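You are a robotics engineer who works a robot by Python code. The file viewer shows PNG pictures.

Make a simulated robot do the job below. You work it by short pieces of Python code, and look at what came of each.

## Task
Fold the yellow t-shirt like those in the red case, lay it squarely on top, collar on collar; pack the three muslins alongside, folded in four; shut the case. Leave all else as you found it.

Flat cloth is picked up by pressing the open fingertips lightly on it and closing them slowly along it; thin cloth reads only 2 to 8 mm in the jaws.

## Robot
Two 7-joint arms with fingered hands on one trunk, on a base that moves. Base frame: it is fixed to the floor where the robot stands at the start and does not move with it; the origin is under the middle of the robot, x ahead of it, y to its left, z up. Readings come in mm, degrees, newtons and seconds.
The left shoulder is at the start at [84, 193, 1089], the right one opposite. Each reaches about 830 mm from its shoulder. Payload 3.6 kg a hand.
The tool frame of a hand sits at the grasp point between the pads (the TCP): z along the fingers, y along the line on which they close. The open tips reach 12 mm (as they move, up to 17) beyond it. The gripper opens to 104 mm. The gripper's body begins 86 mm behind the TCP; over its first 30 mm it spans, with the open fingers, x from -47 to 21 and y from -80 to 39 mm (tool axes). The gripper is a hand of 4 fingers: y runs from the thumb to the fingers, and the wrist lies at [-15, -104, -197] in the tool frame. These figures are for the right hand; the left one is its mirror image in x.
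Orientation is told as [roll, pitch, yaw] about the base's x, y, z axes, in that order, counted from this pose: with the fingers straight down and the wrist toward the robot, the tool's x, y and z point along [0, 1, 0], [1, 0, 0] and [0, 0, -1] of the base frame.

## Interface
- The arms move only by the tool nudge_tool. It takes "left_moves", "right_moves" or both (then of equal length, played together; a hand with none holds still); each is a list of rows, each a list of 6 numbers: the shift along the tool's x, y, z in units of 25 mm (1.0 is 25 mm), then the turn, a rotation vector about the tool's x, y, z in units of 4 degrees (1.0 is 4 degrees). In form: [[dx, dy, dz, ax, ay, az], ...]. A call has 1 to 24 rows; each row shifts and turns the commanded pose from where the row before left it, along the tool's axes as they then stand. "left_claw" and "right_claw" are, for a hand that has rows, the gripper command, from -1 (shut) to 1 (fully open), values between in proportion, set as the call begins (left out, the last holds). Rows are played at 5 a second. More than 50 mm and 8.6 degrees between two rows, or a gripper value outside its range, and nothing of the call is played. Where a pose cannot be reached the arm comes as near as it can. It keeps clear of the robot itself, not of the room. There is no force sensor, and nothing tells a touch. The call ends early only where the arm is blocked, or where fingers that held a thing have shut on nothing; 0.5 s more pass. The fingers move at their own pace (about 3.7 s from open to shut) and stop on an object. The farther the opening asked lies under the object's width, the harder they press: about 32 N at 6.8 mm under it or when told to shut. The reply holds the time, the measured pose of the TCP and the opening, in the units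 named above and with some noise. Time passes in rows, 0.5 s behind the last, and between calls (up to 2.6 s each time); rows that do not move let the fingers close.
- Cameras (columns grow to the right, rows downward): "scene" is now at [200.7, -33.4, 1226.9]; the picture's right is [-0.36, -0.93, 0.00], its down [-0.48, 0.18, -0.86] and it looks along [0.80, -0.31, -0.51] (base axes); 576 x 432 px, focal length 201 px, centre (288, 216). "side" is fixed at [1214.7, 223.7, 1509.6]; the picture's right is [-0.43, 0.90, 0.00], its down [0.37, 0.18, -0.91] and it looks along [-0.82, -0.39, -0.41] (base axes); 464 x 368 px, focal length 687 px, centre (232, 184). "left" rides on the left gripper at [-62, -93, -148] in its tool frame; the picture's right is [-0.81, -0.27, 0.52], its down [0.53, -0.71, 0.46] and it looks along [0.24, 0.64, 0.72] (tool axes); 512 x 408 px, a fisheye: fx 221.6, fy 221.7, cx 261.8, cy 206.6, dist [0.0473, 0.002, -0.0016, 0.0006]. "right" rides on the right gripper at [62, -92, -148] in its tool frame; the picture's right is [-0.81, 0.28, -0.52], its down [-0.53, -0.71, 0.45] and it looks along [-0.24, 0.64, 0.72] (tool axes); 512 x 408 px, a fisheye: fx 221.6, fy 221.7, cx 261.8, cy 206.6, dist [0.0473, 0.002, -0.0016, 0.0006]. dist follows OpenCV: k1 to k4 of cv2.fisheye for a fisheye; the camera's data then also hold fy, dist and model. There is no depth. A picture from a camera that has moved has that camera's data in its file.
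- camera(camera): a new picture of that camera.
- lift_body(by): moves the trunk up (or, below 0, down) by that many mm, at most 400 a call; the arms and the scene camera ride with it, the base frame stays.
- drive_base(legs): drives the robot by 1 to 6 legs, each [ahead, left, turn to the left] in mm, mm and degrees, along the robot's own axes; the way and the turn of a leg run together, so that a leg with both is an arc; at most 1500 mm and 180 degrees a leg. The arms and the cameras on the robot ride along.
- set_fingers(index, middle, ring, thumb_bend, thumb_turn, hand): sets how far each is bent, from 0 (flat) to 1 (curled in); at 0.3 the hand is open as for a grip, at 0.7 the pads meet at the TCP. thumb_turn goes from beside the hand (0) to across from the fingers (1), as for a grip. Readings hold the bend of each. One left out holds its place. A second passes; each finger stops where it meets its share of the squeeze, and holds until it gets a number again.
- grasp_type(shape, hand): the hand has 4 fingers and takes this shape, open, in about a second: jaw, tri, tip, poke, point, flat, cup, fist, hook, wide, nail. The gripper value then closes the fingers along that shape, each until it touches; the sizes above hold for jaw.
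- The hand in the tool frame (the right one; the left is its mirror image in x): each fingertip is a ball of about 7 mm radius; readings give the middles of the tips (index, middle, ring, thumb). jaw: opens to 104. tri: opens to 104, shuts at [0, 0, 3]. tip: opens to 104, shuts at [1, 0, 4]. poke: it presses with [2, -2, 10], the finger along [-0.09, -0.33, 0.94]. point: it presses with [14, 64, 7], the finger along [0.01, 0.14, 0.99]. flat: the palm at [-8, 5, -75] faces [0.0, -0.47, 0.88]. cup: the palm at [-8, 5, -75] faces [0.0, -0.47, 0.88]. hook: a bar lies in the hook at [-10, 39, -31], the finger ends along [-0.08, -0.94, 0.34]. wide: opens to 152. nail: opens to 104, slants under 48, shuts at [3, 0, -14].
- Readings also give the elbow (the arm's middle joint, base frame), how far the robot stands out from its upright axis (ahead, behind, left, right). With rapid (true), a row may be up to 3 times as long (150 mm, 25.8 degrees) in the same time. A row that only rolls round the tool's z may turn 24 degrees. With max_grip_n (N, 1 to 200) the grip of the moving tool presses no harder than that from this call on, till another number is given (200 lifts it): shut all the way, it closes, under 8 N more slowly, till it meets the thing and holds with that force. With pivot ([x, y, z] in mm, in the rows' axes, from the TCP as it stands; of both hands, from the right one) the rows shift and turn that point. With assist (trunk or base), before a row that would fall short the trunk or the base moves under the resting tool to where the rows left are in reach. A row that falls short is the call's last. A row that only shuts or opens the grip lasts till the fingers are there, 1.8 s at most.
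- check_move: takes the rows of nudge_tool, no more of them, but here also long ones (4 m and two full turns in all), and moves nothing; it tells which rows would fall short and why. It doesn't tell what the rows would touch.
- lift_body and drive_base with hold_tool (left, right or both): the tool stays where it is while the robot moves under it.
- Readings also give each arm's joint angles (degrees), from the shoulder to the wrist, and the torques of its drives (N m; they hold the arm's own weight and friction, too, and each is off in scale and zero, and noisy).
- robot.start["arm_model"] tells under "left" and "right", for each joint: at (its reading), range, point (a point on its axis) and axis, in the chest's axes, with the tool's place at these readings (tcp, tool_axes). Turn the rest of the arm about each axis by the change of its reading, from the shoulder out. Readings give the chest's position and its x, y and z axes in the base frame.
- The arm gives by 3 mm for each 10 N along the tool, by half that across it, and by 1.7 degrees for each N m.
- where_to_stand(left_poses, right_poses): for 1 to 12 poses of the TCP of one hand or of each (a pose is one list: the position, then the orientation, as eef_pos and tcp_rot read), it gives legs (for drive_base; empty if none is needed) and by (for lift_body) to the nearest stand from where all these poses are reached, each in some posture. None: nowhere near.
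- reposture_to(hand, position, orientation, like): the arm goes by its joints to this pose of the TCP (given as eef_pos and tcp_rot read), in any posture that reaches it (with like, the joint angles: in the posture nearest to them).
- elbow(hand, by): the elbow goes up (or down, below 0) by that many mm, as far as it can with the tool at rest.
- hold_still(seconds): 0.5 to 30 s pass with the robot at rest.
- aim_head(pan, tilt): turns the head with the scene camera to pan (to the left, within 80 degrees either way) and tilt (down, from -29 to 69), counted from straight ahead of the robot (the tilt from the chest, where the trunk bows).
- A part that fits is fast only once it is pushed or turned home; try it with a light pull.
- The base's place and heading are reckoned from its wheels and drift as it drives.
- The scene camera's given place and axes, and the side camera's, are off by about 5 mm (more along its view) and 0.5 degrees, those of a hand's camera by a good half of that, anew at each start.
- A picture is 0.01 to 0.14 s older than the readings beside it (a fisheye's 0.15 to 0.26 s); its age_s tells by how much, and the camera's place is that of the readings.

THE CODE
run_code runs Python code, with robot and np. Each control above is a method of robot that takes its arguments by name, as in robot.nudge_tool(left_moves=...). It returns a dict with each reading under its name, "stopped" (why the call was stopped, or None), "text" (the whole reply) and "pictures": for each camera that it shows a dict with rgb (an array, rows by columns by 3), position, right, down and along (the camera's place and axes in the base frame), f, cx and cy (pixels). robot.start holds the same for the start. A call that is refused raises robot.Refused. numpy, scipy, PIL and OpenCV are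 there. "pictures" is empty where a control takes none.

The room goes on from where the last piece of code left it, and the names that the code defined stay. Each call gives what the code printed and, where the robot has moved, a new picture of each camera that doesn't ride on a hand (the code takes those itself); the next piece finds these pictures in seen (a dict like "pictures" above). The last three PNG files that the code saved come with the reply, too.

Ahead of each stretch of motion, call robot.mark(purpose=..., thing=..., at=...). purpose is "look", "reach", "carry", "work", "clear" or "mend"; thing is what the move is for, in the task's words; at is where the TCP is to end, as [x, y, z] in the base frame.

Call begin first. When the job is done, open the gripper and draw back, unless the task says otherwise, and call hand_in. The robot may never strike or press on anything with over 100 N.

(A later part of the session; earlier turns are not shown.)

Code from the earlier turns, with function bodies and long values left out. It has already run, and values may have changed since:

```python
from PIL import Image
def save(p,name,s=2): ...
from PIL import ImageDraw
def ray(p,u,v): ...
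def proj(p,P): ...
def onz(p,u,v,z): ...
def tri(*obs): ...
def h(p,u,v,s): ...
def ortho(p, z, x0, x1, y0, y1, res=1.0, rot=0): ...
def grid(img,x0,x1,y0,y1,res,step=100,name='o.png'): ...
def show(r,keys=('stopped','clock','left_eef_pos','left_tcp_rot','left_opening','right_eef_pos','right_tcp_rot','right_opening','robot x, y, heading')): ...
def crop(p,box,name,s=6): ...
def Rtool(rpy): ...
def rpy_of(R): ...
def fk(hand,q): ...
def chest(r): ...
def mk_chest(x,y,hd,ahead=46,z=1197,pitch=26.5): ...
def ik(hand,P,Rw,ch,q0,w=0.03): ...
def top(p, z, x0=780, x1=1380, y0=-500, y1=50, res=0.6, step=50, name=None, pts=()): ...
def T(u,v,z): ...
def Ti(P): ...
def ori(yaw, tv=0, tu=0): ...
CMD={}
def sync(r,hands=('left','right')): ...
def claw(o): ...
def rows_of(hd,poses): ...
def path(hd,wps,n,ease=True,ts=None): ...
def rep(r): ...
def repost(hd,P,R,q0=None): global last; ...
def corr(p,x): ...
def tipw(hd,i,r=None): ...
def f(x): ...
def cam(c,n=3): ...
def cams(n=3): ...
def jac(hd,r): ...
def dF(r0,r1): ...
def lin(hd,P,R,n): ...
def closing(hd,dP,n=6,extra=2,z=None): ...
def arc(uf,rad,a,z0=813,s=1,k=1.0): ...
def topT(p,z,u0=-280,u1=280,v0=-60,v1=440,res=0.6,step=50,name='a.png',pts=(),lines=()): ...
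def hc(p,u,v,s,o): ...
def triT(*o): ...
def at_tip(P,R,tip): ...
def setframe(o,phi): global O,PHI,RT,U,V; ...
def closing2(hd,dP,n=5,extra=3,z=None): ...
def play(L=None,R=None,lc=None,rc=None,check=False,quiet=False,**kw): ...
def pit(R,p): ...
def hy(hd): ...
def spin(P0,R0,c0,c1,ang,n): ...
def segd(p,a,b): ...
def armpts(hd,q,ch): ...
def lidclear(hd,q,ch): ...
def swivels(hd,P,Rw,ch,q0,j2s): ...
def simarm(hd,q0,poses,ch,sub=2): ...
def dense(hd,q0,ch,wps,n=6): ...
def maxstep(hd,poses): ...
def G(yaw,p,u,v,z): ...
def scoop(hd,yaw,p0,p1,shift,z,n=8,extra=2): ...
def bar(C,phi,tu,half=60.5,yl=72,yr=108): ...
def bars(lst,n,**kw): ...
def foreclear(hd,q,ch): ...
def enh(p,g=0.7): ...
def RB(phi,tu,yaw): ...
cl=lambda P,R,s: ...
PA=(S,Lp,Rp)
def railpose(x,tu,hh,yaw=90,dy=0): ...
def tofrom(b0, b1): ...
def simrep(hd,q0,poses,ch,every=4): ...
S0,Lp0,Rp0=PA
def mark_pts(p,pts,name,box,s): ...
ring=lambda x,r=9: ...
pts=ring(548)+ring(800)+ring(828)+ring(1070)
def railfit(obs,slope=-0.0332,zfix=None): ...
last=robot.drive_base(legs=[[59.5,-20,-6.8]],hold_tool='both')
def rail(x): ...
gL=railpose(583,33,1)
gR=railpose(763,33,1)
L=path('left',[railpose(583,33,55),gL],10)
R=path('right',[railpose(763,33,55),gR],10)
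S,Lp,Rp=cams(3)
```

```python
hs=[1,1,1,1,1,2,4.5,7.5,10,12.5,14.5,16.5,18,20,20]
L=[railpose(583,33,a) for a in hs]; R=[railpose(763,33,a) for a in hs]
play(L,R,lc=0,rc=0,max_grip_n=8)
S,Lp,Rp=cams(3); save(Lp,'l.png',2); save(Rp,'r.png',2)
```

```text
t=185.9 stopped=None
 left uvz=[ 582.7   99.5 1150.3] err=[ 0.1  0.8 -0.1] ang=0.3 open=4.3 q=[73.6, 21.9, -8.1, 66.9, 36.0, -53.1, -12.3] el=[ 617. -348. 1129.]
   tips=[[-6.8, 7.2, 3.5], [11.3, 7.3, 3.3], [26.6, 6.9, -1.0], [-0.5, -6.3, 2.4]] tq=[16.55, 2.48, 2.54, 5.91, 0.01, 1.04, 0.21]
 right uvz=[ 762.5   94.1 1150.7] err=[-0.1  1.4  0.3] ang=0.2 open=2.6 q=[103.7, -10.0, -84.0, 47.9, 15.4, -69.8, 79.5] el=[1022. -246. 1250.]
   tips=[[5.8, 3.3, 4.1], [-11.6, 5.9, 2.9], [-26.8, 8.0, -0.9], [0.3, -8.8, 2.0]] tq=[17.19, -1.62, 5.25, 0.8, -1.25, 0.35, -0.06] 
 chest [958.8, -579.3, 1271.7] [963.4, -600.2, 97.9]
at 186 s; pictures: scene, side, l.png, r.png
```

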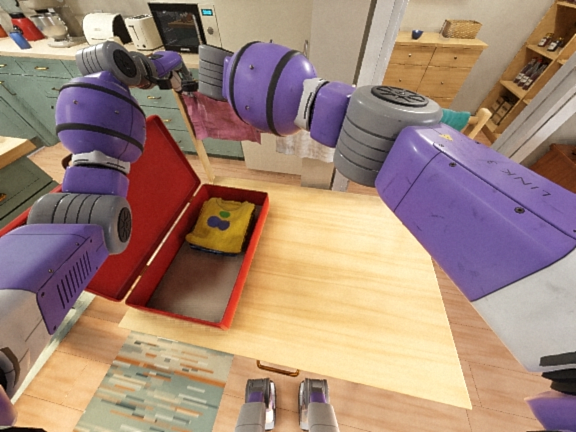

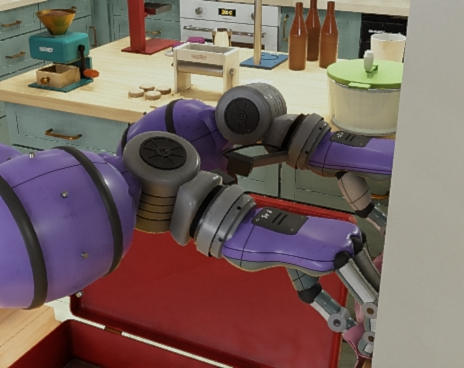

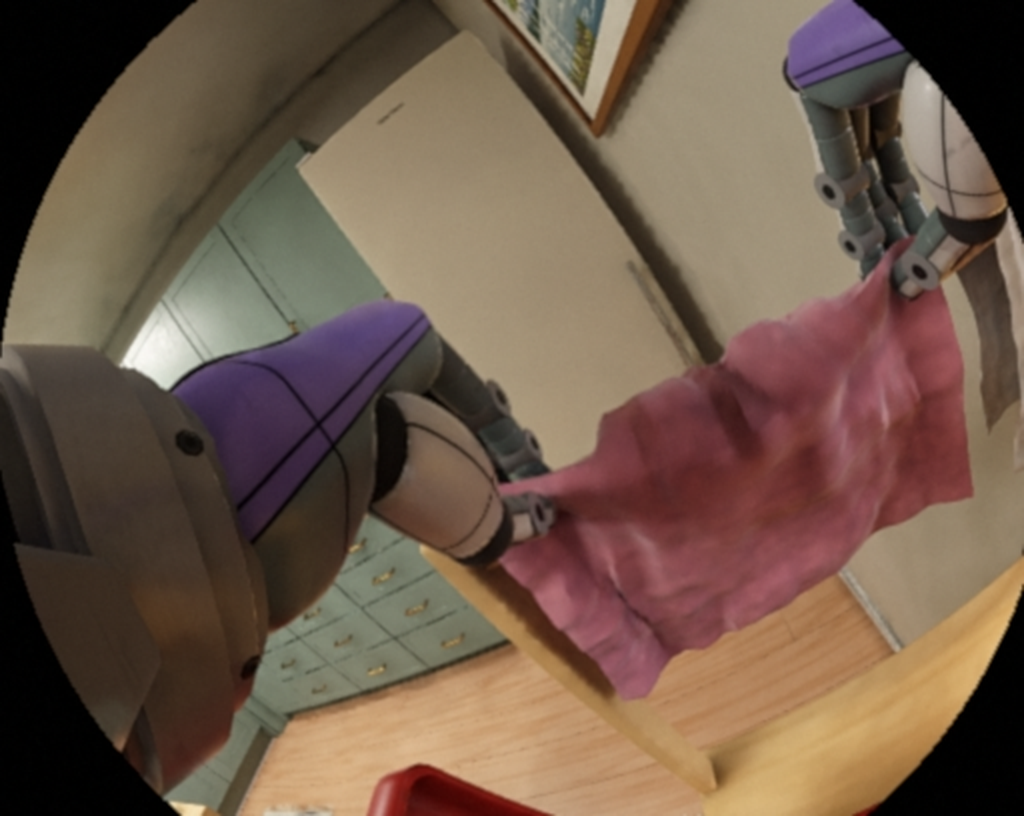

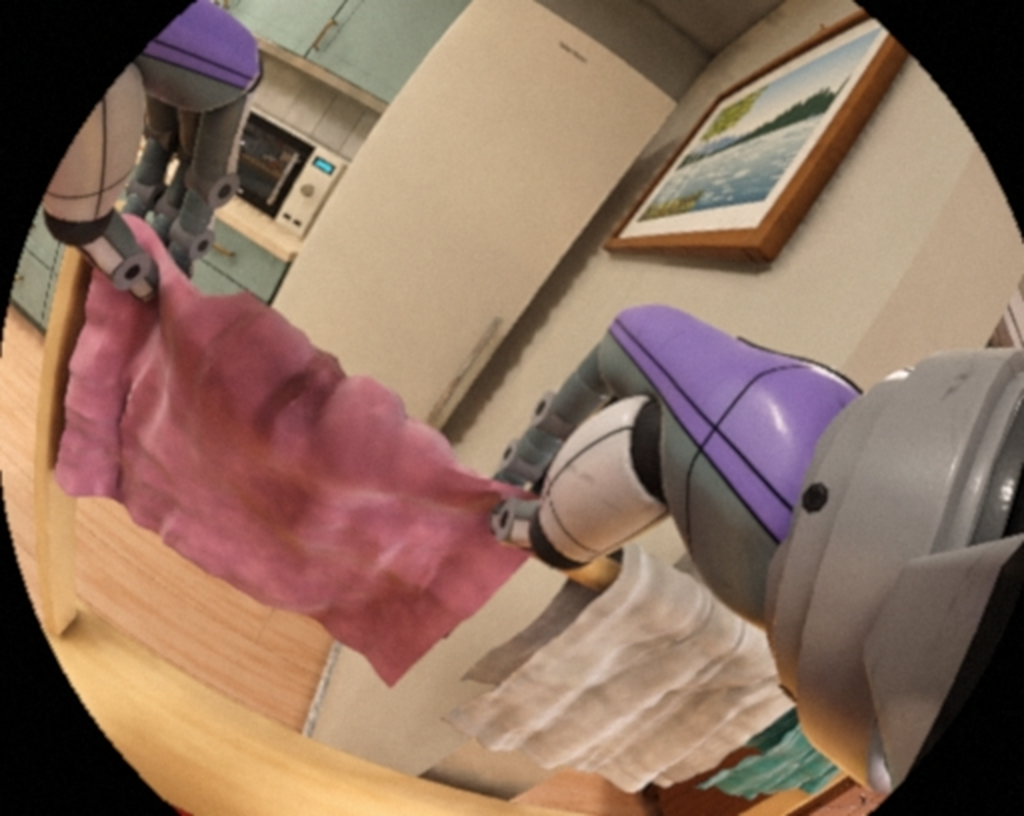

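```python
def uv(a): return np.array([np.cos(np.radians(a)),np.sin(np.radians(a)),0.])
def B2(C,phi,tu,half,dy=0): return bar(C,phi,tu,half=half,yl=90-dy,yr=90+dy)
def seq(hd,q,ch,lst,n=5):
    i=0 if hd=='left' else 1
    out=[]
    for name,a in lst:
        PP=dense(hd,q,ch,[B2(*a)[i]],n); sm=simarm(hd,q,PP,ch); q=sm[-1][0]
        out.append('%s: e%.1f lid%d q%s el%s'%(name,max(e for _,e in sm),min(lidclear(hd,x,ch) for x,_ in sm),q.round().astype(int).tolist(),armpts(hd,q,ch)[1].round().astype(int).tolist()))
    print(hd); print('\n'.join('  '+o for o in out)); return q
ch=chest(last)
for al,C in((35,[1000,-190,0]),(45,[1000,-190,0])):
    C=np.array(C,float); d=uv(al+90); print('alpha',al)
    lst=[('lift',([690,-50,1240],-2,30,95)),('over',(C+d*100+[0,0,1000],al,20,100)),('laid',(C-d*60+[0,0,822],al,20,100)),('up',(C+[0,0,880],al-45,5,90,5)),('pinch2',(C+[0,0,812],al-90,0,60,16)),('hang',(C+[-50,-20,990],al-70,10,60,16)),('case',([672,-230,960],-3,15,60,16)),('in',([670,-335,830],-3,10,60,16))]
    for hd in('left','right'): seq(hd,np.array(last[hd+'_joint angles']),ch,lst)
```

```text
alpha 35
left
  lift: e0.0 lid79 q[67, 33, -1, 105, 40, -84, 4] el[567, -395, 1118]
  over: e0.0 lid91 q[41, 4, -52, 120, -38, -113, 57] el[746, -445, 987]
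  laid: e0.0 lid233 q[20, 3, -73, 101, -55, -104, 88] el[774, -563, 953]
  up: e0.1 lid133 q[44, 25, -58, 115, 9, -74, 42] el[638, -456, 1011]
  pinch2: e0.1 lid122 q[67, 18, -76, 77, 70, -47, -30] el[665, -363, 1072]
  hang: e0.0 lid64 q[69, 41, -65, 121, 52, -57, 13] el[551, -411, 1120]
  case: e0.1 lid60 q[43, 90, -55, 125, 34, -20, 41] el[453, -606, 1250]
  in: e0.1 lid50 q[29, 88, -70, 119, -41, -18, 104] el[455, -614, 1228]
right
  lift: e0.1 lid268 q[111, 0, -77, 90, 24, -105, 82] el[1075, -229, 1291]
  over: e0.0 lid334 q[86, 60, -86, 114, 31, -36, 54] el[1374, -328, 1201]
  laid: e0.1 lid494 q[36, 69, -70, 114, -34, -22, 94] el[1419, -440, 1141]
  up: e0.1 lid554 q[48, 56, -72, 134, 3, -86, 89] el[1372, -391, 1101]
  pinch2: e0.0 lid462 q[40, 30, -69, 116, -2, -111, 111] el[1263, -395, 1010]
  hang: e0.1 lid462 q[18, -4, -41, 140, -50, -112, 34] el[1104, -511, 956]
  case: e0.0 lid212 q[30, -20, -58, 100, -42, -90, 40] el[1006, -475, 992]
  in: e0.0 lid200 q[16, -14, -68, 91, -48, -82, 59] el[1044, -541, 970]
alpha 45
left
  lift: e0.0 lid79 q[67, 33, -1, 105, 40, -84, 4] el[567, -395, 1118]
  over: e0.2 lid94 q[30, -8, -45, 119, -58, -109, 50] el[818, -492, 972]
  laid: e0.0 lid313 q[11, -9, -63, 93, -68, -101, 88] el[843, -599, 962]
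  up: e0.1 lid208 q[29, 13, -45, 117, -6, -82, 35] el[705, -512, 968]
  pinch2: e0.1 lid155 q[52, 16, -57, 84, 50, -57, -22] el[677, -410, 1024]
  hang: e0.0 lid100 q[49, 31, -44, 127, 38, -75, 13] el[599, -446, 1041]
  case: e0.2 lid60 q[-9, 82, 1, 125, 45, -25, 24] el[458, -624, 1216]
  in: e0.1 lid50 q[-29, 68, 1, 119, 31, -15, 18] el[488, -691, 1164]
right
  lift: e0.1 lid268 q[111, 0, -77, 90, 24, -105, 82] el[1075, -229, 1291]
  over: e0.0 lid329 q[90, 57, -90, 109, 45, -27, 38] el[1363, -314, 1208]
  laid: e0.1 lid473 q[35, 67, -61, 106, -5, -6, 60] el[1413, -438, 1131]
  up: e0.0 lid554 q[36, 57, -55, 131, 6, -75, 72] el[1380, -421, 1089]
  pinch2: e0.0 lid485 q[30, 31, -58, 119, -10, -102, 93] el[1274, -437, 996]
  hang: e0.1 lid483 q[20, 3, -38, 143, -37, -111, 31] el[1140, -496, 955]
  case: e0.0 lid212 q[32, -19, -59, 100, -40, -92, 42] el[1010, -465, 992]
  in: e0.0 lid200 q[18, -13, -69, 91, -46, -83, 60] el[1046, -532, 969]
at 186 s; pictures: none, as the robot has not moved
```

```python
def bars2(lst,n,ts=None,ease=True):
    W=[B2(*a) for a in lst]
    if ts is None:
        Cs=[(CMD['left'][0]+CMD['right'][0])/2]+[np.array(a[0],float) for a in lst]
        d=np.linalg.norm(np.diff(Cs,axis=0),axis=1)+5; ts=np.cumsum(d)/d.sum()
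    return path('left',[w[0] for w in W],n,ts=ts,ease=ease),path('right',[w[1] for w in W],n,ts=ts,ease=ease)
def both(L,R):
    print('steps',np.round(maxstep('left',L),1),np.round(maxstep('right',R),1),'cam',min(np.linalg.norm(cl(*a,-1)-cl(*b,1)).round() for a,b in zip(L,R)))
    return simrep('left',last['left_joint angles'],L,chest(last)),simrep('right',last['right_joint angles'],R,chest(last))
L,R=bars2([([674,68,1205],-2,35,91),([690,-10,1238],-1,40,94),([775,-75,1185],10,42,97),([900,-85,1075],28,38,98),([955,-78,1010],38,32,98)],22)
both(L,R); play(L,R,check=True)
```

```text
steps [36.2  3.3] [31.9  3.3] cam 56.0
left maxerr 0.0 fore 89 lid 89 q [ 30. -10. -45. 111. -63. -93.  52.] el [ 828. -492.  974.] j4min 69
right maxerr 0.0 fore 308 lid 267 q [ 93.  61. -99. 108.  -1. -19.  84.] el [1379. -328. 1217.] j4min 51
every row is in reach
left fingertips at the last pose, as now bent (base frame): [[878.0, -127.0, 1010.0], [864.0, -138.0, 1011.0], [853.0, -150.0, 1014.0], [882.0, -141.0, 1004.0]]
right fingertips at the last pose, as now bent (base frame): [[1024.0, -16.0, 1009.0], [1037.0, -5.0, 1010.0], [1050.0, 5.0, 1015.0], [1036.0, -22.0, 1003.0]]
at 186 s; pictures: scene, side
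```

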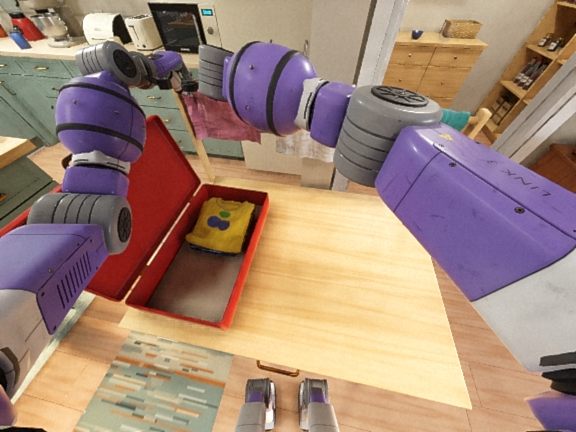

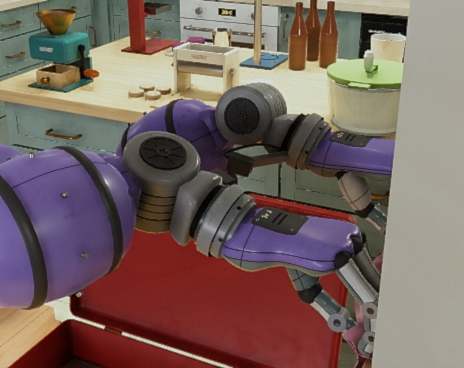

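```python
robot.mark(purpose='carry',thing='pink muslin',at=list(map(float,R[-1][0].round())))
play(L,R,max_grip_n=12)
S,Lp,Rp=cams(3); save(Lp,'l.png',2); save(Rp,'r.png',2); save(S,'s.png',2)
```

```text
t=190.8 stopped=None
 left uvz=[ 878.2 -137.  1009.1] err=[ 0.4  1.3 -0.9] ang=0.2 open=1.7 q=[40.2, -1.2, -55.0, 110.2, -53.0, -105.1, 59.9] el=[ 776. -447.  986.]
   tips=[[-6.8, 7.2, 3.5], [11.6, 5.7, 3.3], [27.4, 5.8, -1.5], [-0.8, -6.1, 1.1]] tq=[7.87, -5.18, 2.1, 5.17, -1.05, 0.41, 0.19]
 right uvz=[1032.6  -17.2 1009.8] err=[ 0.4  0.5 -0.2] ang=0.2 open=0.7 q=[93.5, 60.7, -100.1, 108.0, -3.3, -19.4, 86.6] el=[1378. -327. 1220.]
   tips=[[6.4, 4.3, 4.0], [-11.0, 3.7, 3.6], [-26.8, 8.0, -0.9], [-0.9, -6.3, 1.2]] tq=[11.73, 0.97, 8.53, 1.12, -0.41, -0.11, -0.09] 
 chest [959.0, -579.6, 1272.3] [963.4, -600.1, 97.9]
at 191 s; pictures: scene, side, l.png, r.png, s.png
```

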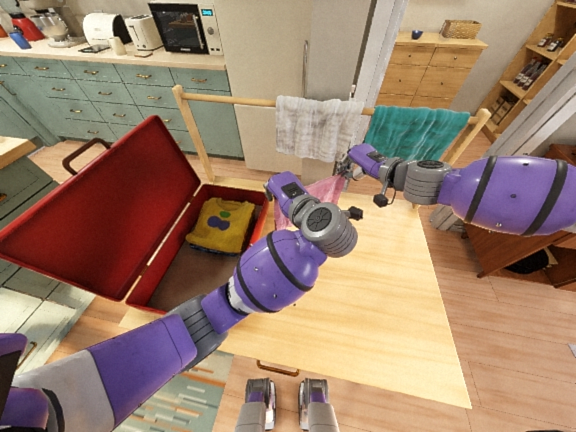

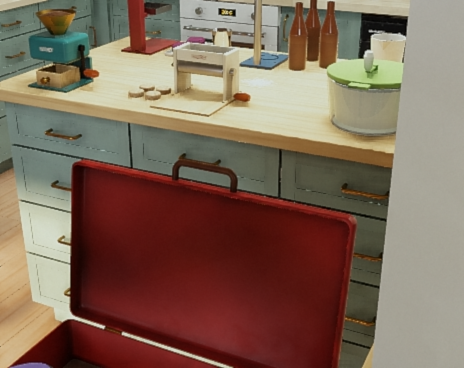

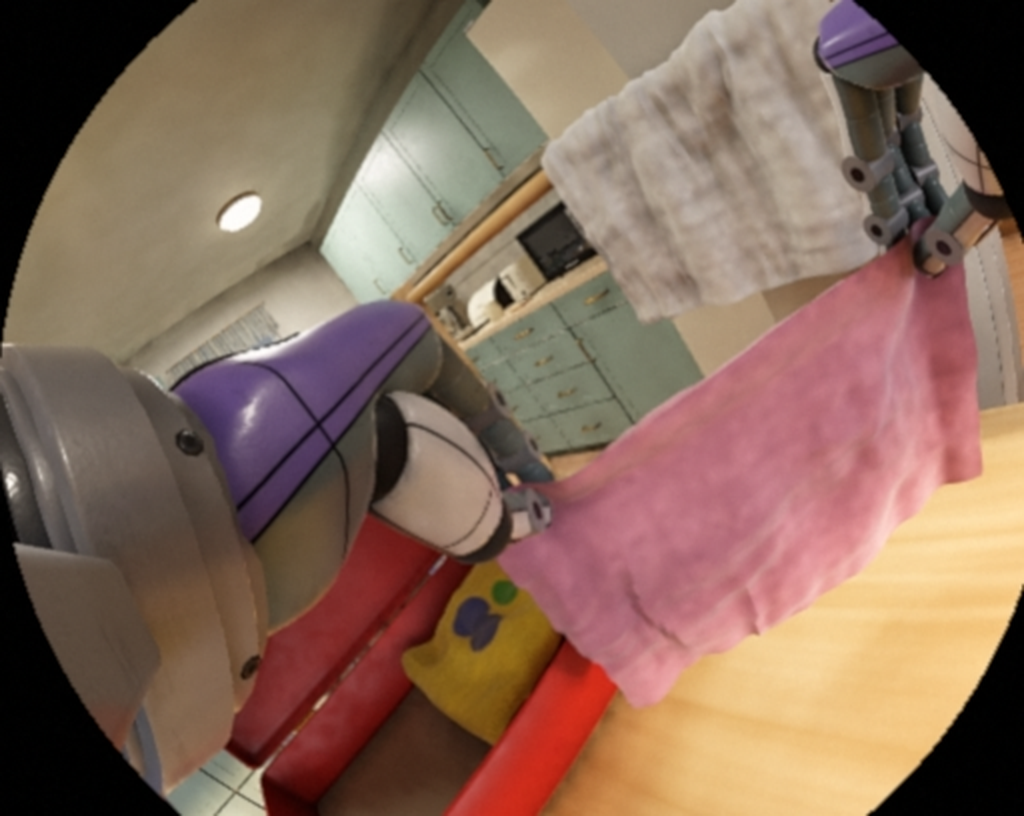

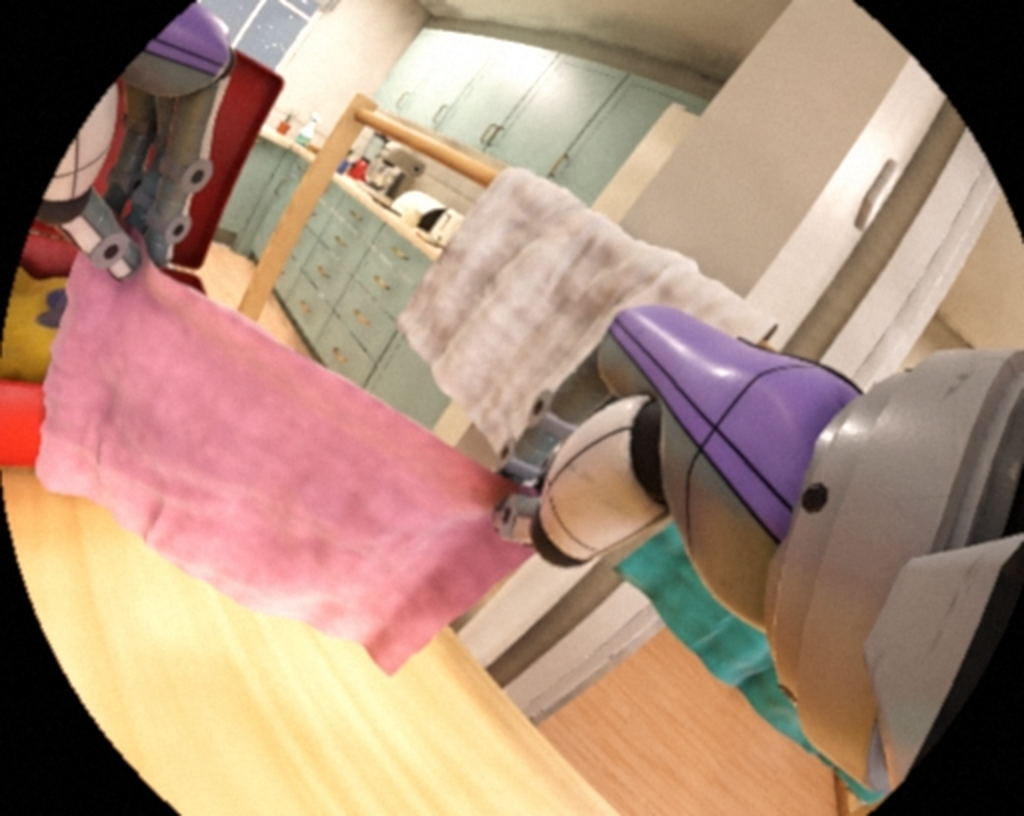

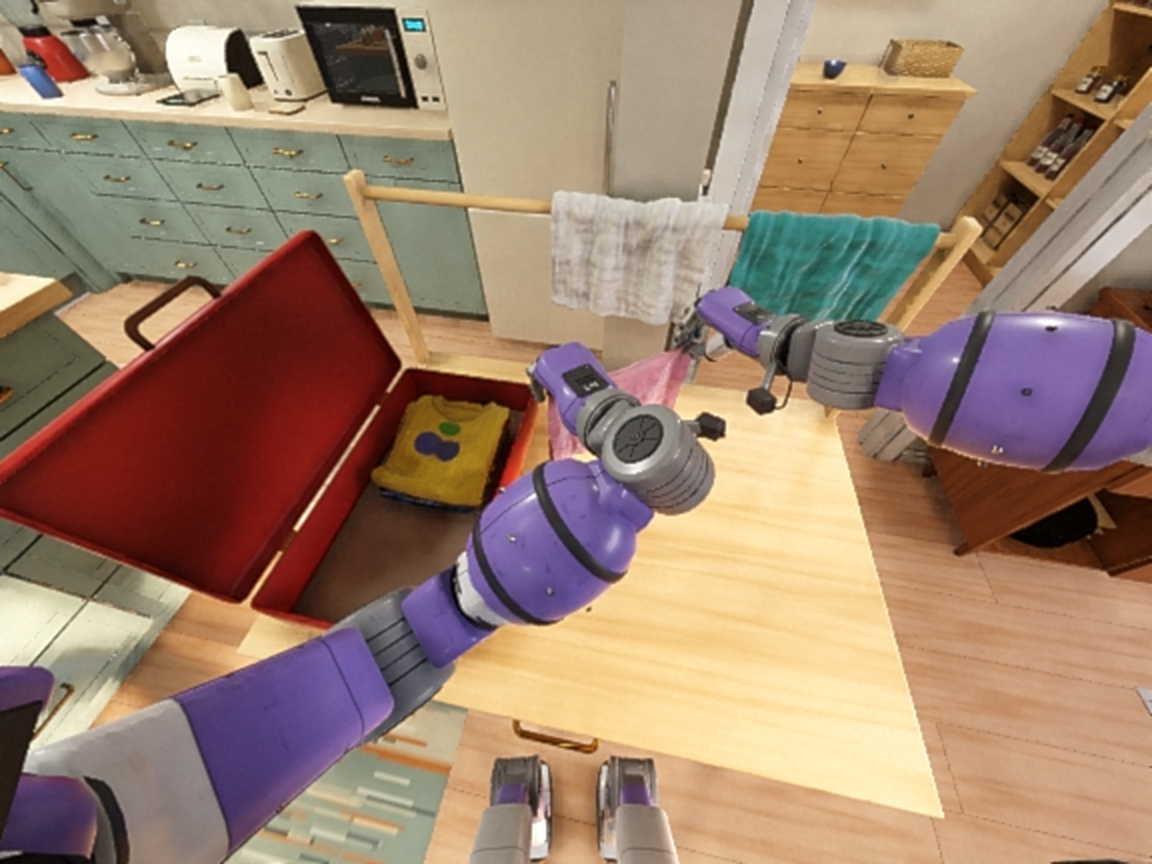

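```python
bl=tri(h(Lp,638,708,2),h(Rp,40,485,2)); br=tri(h(Lp,982,476,2),h(Rp,390,675,2)); print(bl,br,np.linalg.norm(bl[0]-br[0]))
C0=(CMD['left'][0]+CMD['right'][0])/2; al=38
for q in(bl[0],br[0],tri(h(Lp,758,633,2),h(Rp,143,540,2))[0]): print('along bar',round((q-C0)@uv(al)),'ahead',round((q-C0)@uv(al+90)),'down',round(C0[2]-q[2]))
RIM=[np.array([x,y,876.]) for x,y in list(zip(np.linspace(802,783,12),np.linspace(3,-420,12)))+list(zip(np.linspace(783,540,8),np.linspace(-420,-410,8)))]
def rimclear(hd,q,ch):
    A=armpts(hd,q,ch); return round(min(segd(p,A[i],A[i+1]) for p in RIM for i in range(2)))
d=uv(al+90); o=C0*[1,1,0]
L,R=bars2([(o+d*0+[0,0,962],al,30,98),(o-d*22+[0,0,938],al,29,98),(o-d*60+[0,0,900],al,28,98),(o-d*105+[0,0,856],al,26,98),(o-d*142+[0,0,822],al,24,98)],14)
both(L,R); print([rimclear('left',q,chest(last)) for q,e in simarm('left',last['left_joint angles'],L,chest(last))]); print(L[-1][0],R[-1][0])
```

```text
(array([ 856.9, -162.1,  849.6]), [0.3, 0.3]) (array([1042.6,  -17.5,  872.6]), [1.6, 1.6]) 236.47970314595705
along bar -129 ahead -6 down 160
along bar 106 ahead -6 down 137
along bar -45 ahead -11 down 132
steps [22.5  0.7] [22.5  0.7] cam 72.0
left maxerr 0.2 fore 252 lid 252 q [ 21.  -5. -67.  90. -59. -99.  88.] el [ 813. -547.  959.] j4min 90
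right maxerr 0.0 fore 649 lid 477 q [ 41.  65. -69. 102. -50. -12. 110.] el [1406. -424. 1129.] j4min 102
[113, 112, 112, 112, 113, 115, 118, 121, 126, 131, 136, 141, 146, 150]
[ 965.2 -250.2  822. ] [1119.6 -129.6  822. ]
at 191 s; pictures: none, as the robot has not moved
```

```python
robot.mark(purpose='work',thing='pink muslin',at=[1120,-130,822])
play(L,R)
S,Lp,Rp=cams(3); save(Lp,'l.png',2); save(Rp,'r.png',2); save(S,'s.png',2)
```

```text
t=194.1 stopped=None
 left uvz=[ 966.  -249.7  821.6] err=[ 0.8  0.5 -0.4] ang=0.1 open=1.7 q=[30.1, -2.1, -76.5, 89.5, -48.8, -107.1, 94.4] el=[ 794. -507.  965.]
   tips=[[-6.8, 7.2, 3.5], [11.6, 5.7, 3.3], [27.4, 5.8, -1.5], [-0.8, -6.1, 1.1]] tq=[4.11, -7.17, 1.51, 5.24, -0.91, -0.17, 0.17]
 right uvz=[1119.7 -128.9  822.3] err=[0.1 0.7 0.3] ang=0.4 open=0.7 q=[42.3, 65.6, -70.8, 102.5, -50.8, -12.6, 110.9] el=[1406. -421. 1131.]
   tips=[[6.4, 4.3, 4.0], [-11.0, 3.7, 3.6], [-26.8, 8.0, -0.9], [-0.9, -6.3, 1.2]] tq=[7.53, 5.68, 6.46, 2.89, -0.12, -0.24, -0.09] 
 chest [958.9, -579.6, 1272.2] [963.4, -600.2, 97.9]
at 194 s; pictures: scene, side, l.png, r.png, s.png
```

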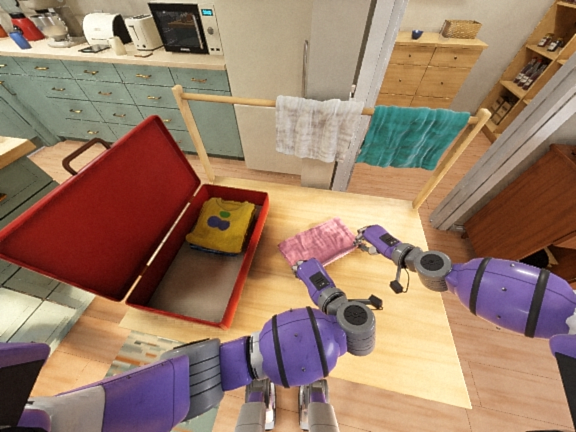

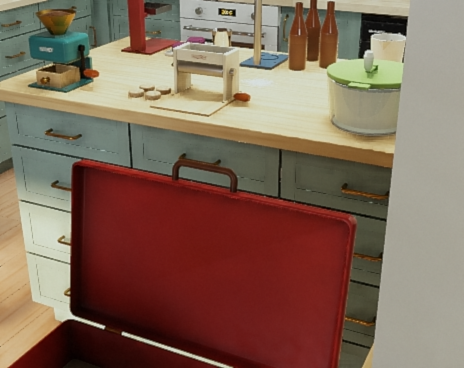

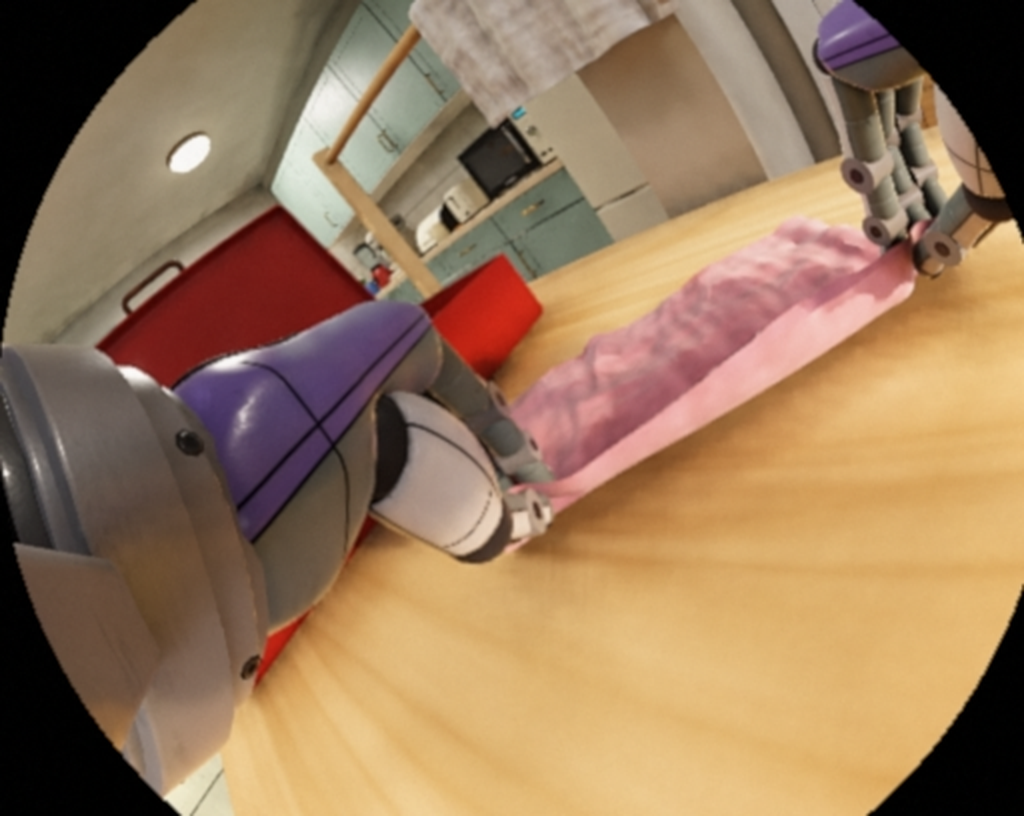

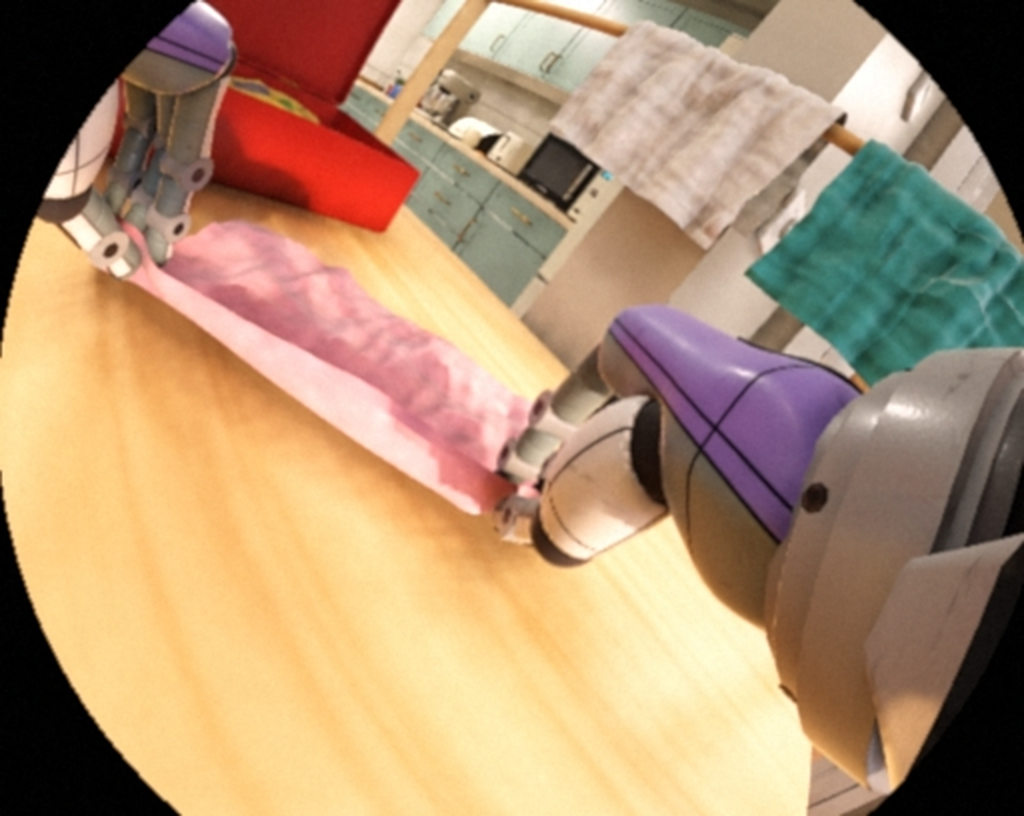

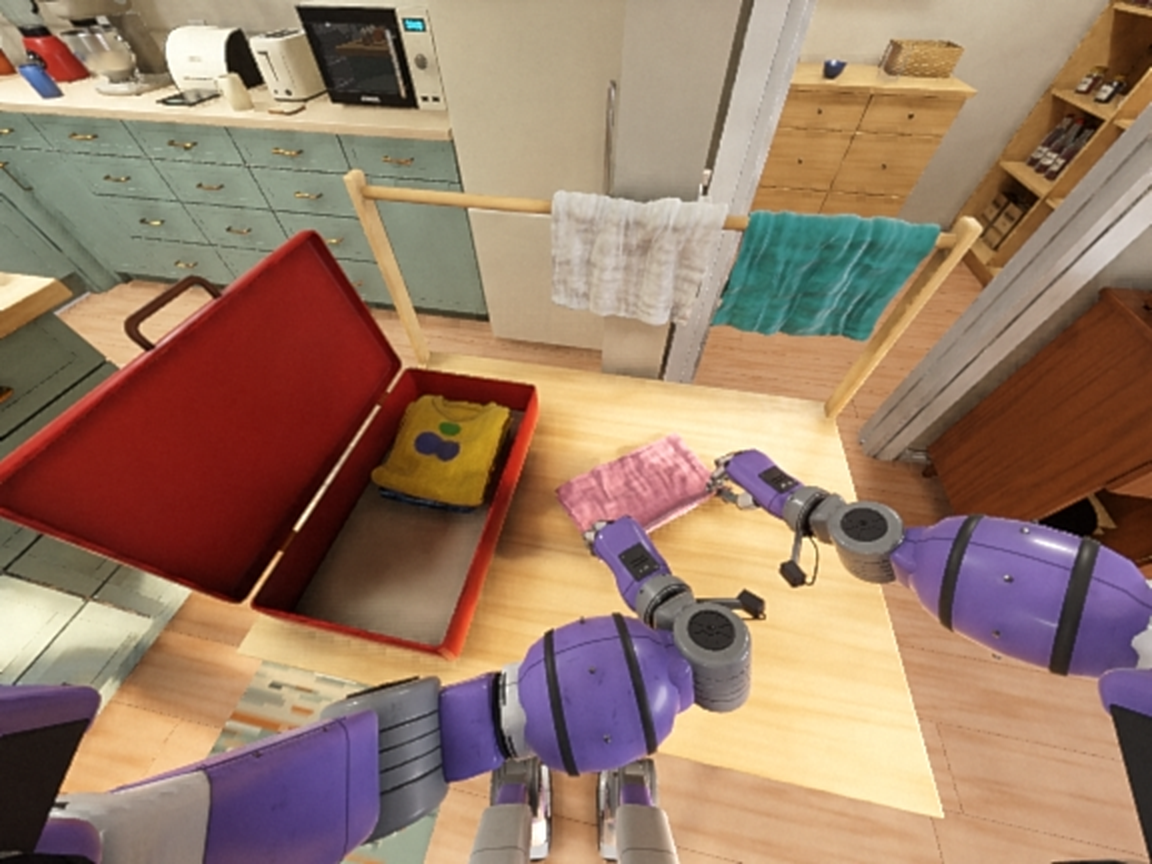

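```python
Cn=(CMD['left'][0]+CMD['right'][0])/2
setframe(Cn[:2],38)
S,Lp,Rp=cams(6)
topT(S,805,-170,170,-60,200,0.4,20,'a.png'); topT(Lp,805,-170,170,-60,200,0.4,20,'b.png'); topT(Rp,805,-170,170,-60,200,0.4,20,'c.png')
```

```text
at 194 s; pictures: a.png, b.png, c.png
```

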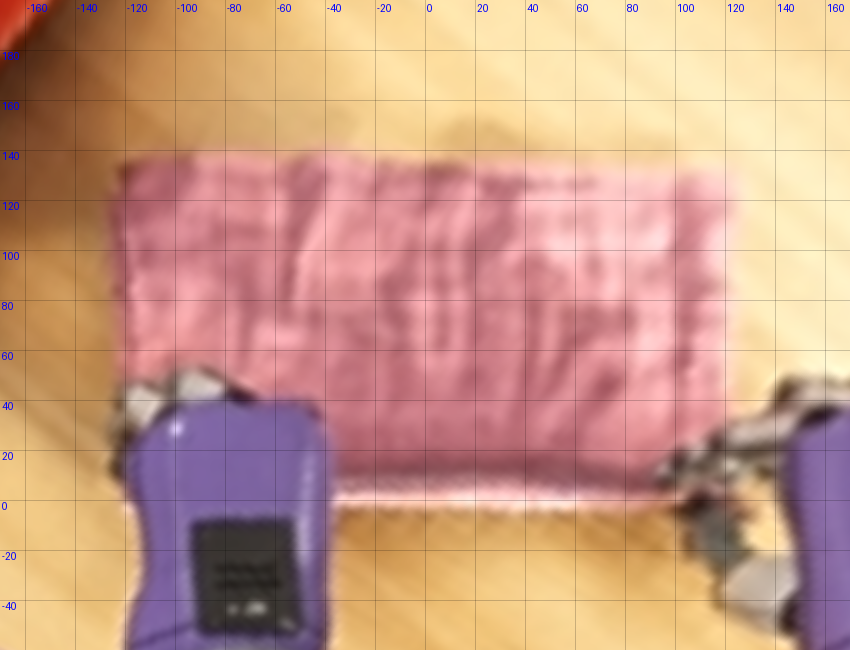

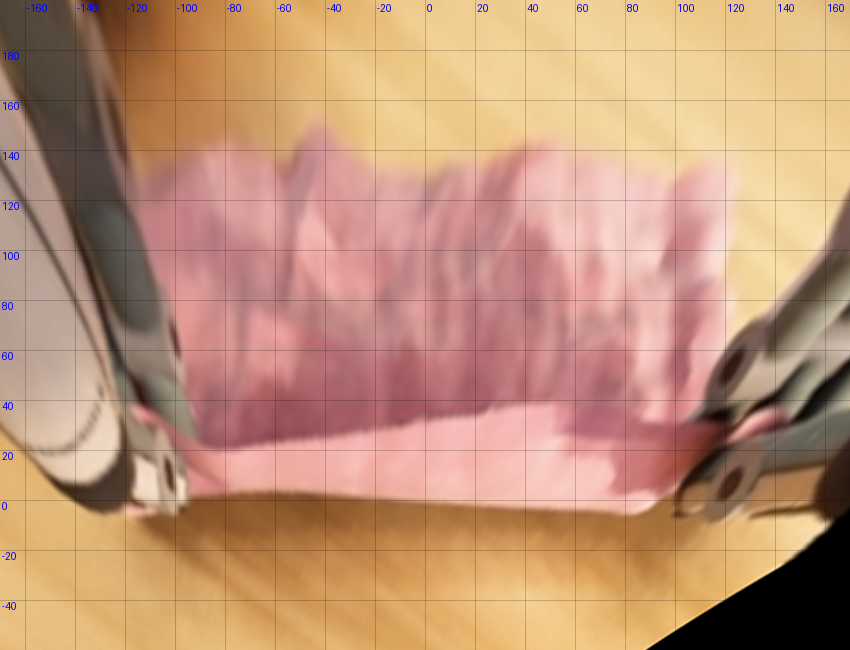

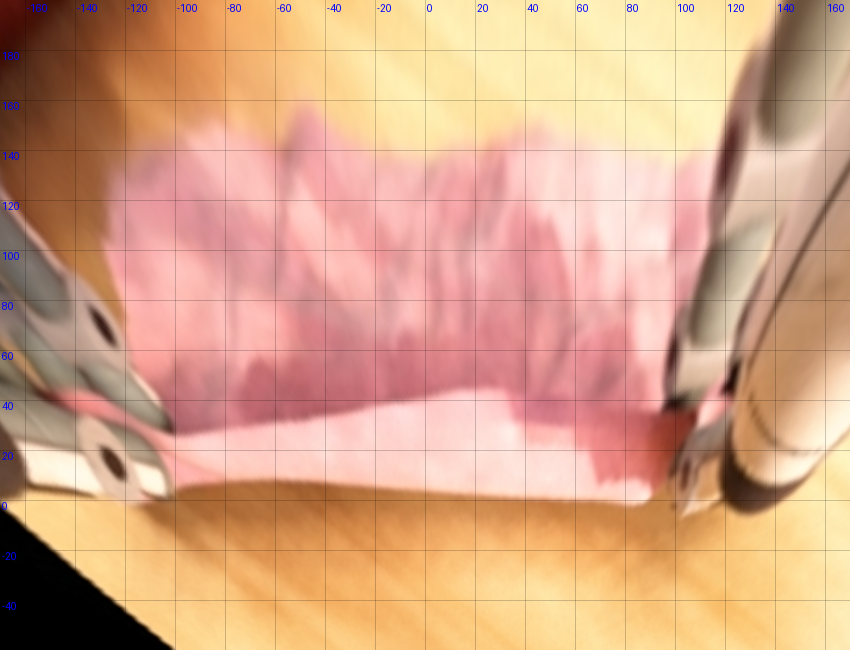

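```python
def fb(v,z,tu,half=98,op=26):
    # pose pair that puts the finger pads' middle at v, z in the present frame
    out=[]
    for s in(-1,1): out.append(at_tip(T(s*half,v,z),ori(90,0,tu),[0,op/2+7,4]))
    return out
W=[fb(16,826,22),fb(0,823,18),fb(-12,818,13),fb(-16,816,12)]
L=[CMD['left']]*3+path('left',[w[0] for w in W],6); R=[CMD['right']]*3+path('right',[w[1] for w in W],6)
sv=dict(CMD); CMD['left']=L[-1];CMD['right']=R[-1]
L2_=path('left',[(L[-1][0]+[0,0,30],ori(85,0,14)),(T(-60,20,885),ori(45,0,12)),(T(-25,90,885),ori(5,0,5))],13)
R2_=path('right',[(R[-1][0]+[0,0,30],ori(85,0,12)),(T(92,-20,880),ori(62,0,8)),(T(70,-5,885),ori(38,0,4))],13)
CMD.update(sv); L+=L2_;R+=R2_
both(L,R); play(L,R,check=True)
print([(q[5].round()) for q,e in simarm('left',last['left_joint angles'],L,chest(last))])
print([np.linalg.norm(cl(*a,-1)-cl(*b,1)).round() for a,b in zip(L,R)])
```

```text
steps [26.1  8.3] [17.5  5.1] cam 72.0
left maxerr 0.2 fore 154 lid 154 q [ 62.  19. -67.  97.  36. -63.  11.] el [ 659. -379. 1059.] j4min 90
right maxerr 0.0 fore 596 lid 560 q [ 79.  57. -98. 125.  18. -79. 107.] el [1365. -330. 1170.] j4min 102
every row is in reach
left fingertips at the last pose, as now bent (base frame): [[976.0, -133.0, 880.0], [964.0, -121.0, 882.0], [953.0, -110.0, 887.0], [963.0, -138.0, 883.0]]
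right fingertips at the last pose, as now bent (base frame): [[1095.0, -144.0, 881.0], [1112.0, -149.0, 881.0], [1129.0, -149.0, 884.0], [1100.0, -156.0, 883.0]]
[np.float64(-107.0), np.float64(-107.0), np.float64(-107.0), np.float64(-107.0), np.float64(-108.0), np.float64(-108.0), np.float64(-108.0), np.float64(-108.0), np.float64(-108.0), np.float64(-110.0), np.float64(-110.0), np.float64(-108.0), np.float64(-106.0), np.float64(-102.0), np.float64(-97.0), np.float64(-91.0), np.float64(-85.0), np.float64(-79.0), np.float64(-73.0), np.float64(-69.0), np.float64(-65.0), np.float64(-63.0)]
[np.float64(72.0), np.float64(72.0), np.float64(72.0), np.float64(72.0), np.float64(72.0), np.float64(72.0), np.float64(72.0), np.float64(72.0), np.float64(72.0), np.float64(75.0), np.float64(80.0), np.float64(83.0), np.float64(85.0), np.float64(84.0), np.float64(82.0), np.float64(81.0), np.float64(79.0), np.float64(78.0), np.float64(77.0), np.float64(76.0), np.float64(77.0), np.float64(78.0)]
at 194 s; pictures: scene, side
```

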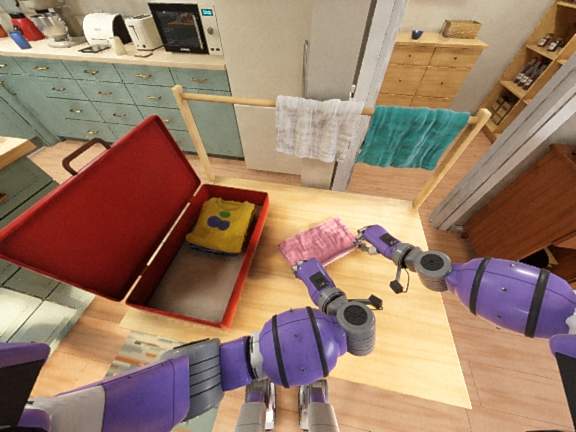

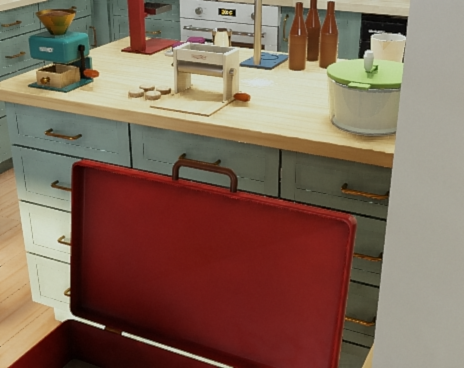

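```python
robot.mark(purpose='clear',thing='pink muslin',at=list(map(float,R[-1][0].round())))
play(L,R,lc=26,rc=26)
S,Lp,Rp=cams(5)
topT(S,805,-170,170,-80,200,0.4,20,'a.png'); topT(Lp,805,-170,170,-80,200,0.4,20,'b.png'); topT(Rp,805,-170,170,-80,200,0.4,20,'c.png')
```

```text
t=199.7 stopped=None
 left uvz=[-23.8  90.9 884.6] err=[ 1.2  0.9 -0.4] ang=0.1 open=24.8 q=[59.4, 17.7, -63.5, 97.0, 35.2, -64.2, 8.5] el=[-417.   78. 1049.]
   tips=[[-6.2, 20.5, 4.3], [10.4, 20.0, 4.0], [26.6, 20.7, 0.4], [-0.1, -21.6, 2.9]] tq=[12.44, -1.8, 5.48, 4.65, -0.33, 0.82, 0.23]
 right uvz=[ 70.6  -4.3 884.6] err=[ 0.6  0.7 -0.4] ang=0.1 open=25.4 q=[78.0, 56.6, -96.7, 124.5, 17.8, -79.1, 106.1] el=[ 167. -310. 1167.]
   tips=[[5.9, 20.7, 3.7], [-11.0, 19.6, 4.2], [-27.2, 20.8, 0.4], [0.4, -21.3, 3.3]] tq=[9.37, 1.08, 6.76, 3.01, -1.01, 0.0, -0.05] 
 chest [958.9, -579.5, 1271.9] [963.4, -600.2, 97.9]
at 200 s; pictures: scene, side, a.png, b.png, c.png
```

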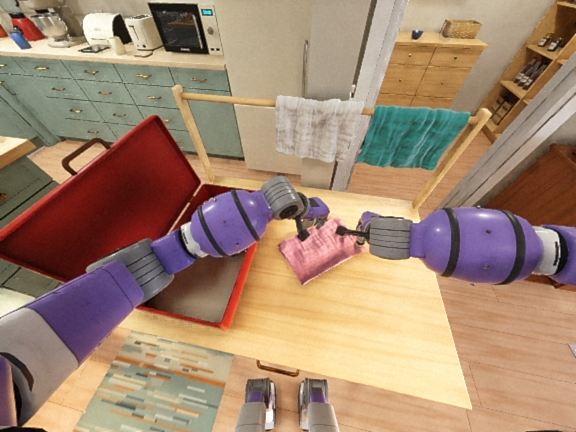

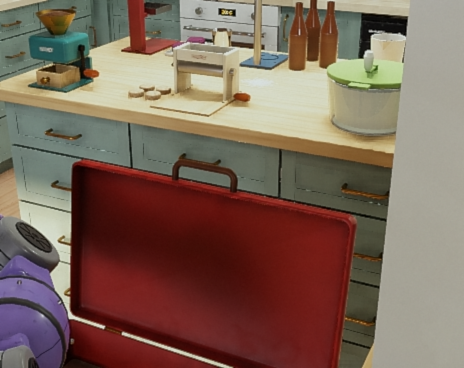

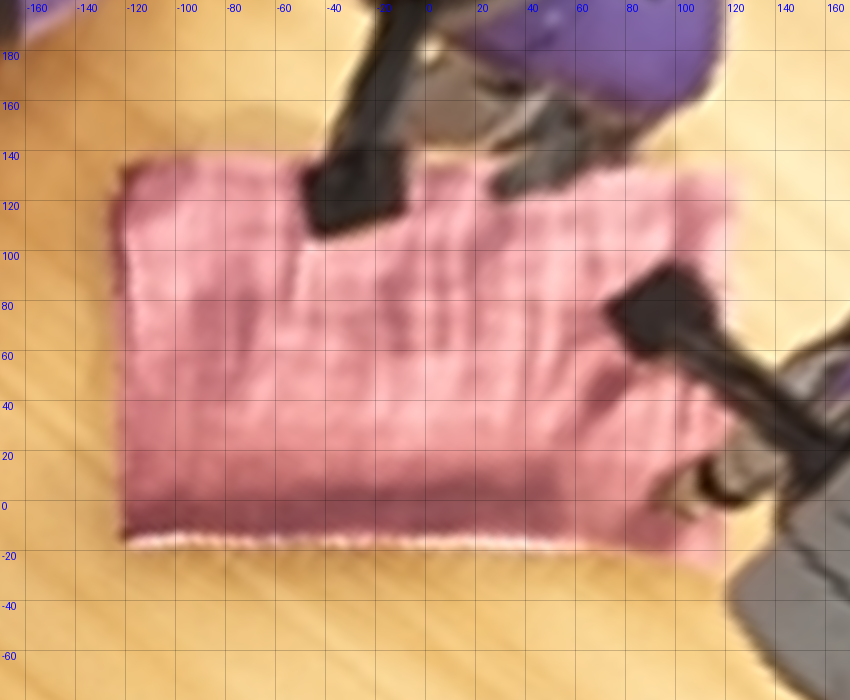

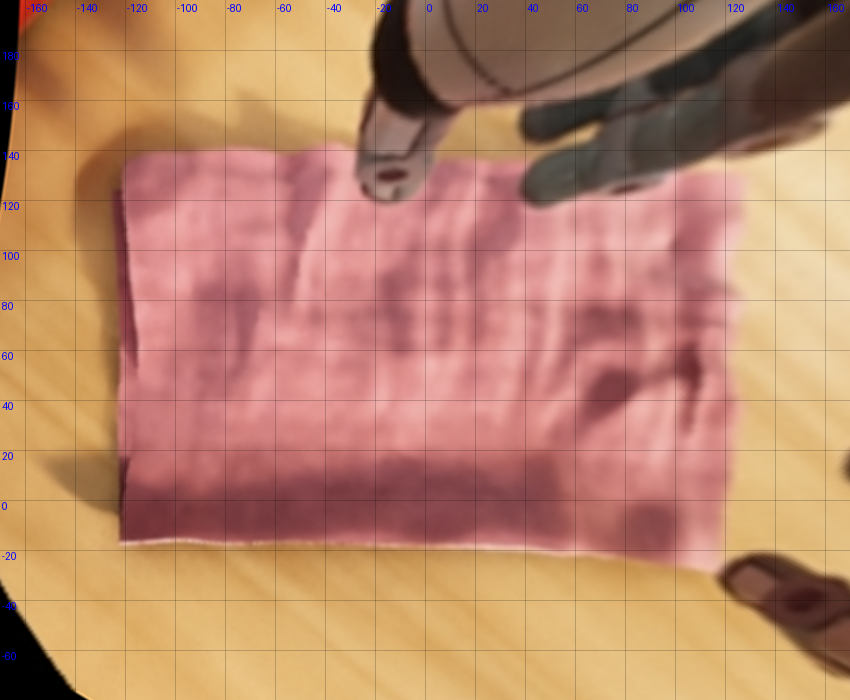

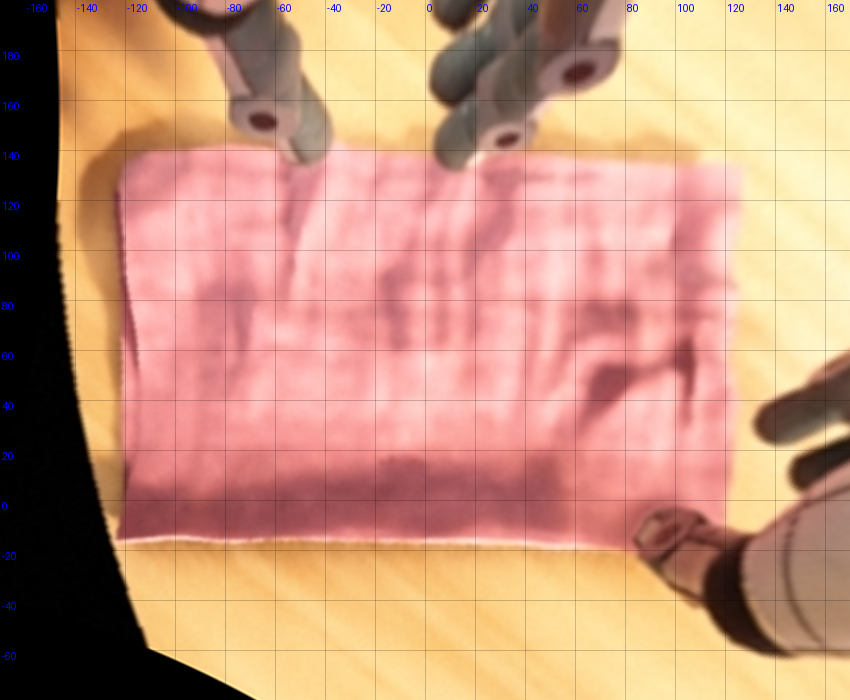

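```python
def around(p,P,r,name,s):
    u,v=proj(p,P); box=(int(u-r),int(v-r),int(u+r),int(v+r)); crop(p,box,name,s); return box[:2]
print(around(Lp,T(-110,115,805),70,'a.png',6),around(Rp,T(-110,115,805),55,'b.png',8)); save(Lp,'l.png',2)
print(Ti(Lp['position']),Ti(Rp['position']))
```

```text
(238, 280) (-23, 174)
[-109.8   10.2 1024.4] [ -39.2  -22.2 1033.2]
at 200 s; pictures: a.png, b.png, l.png
```

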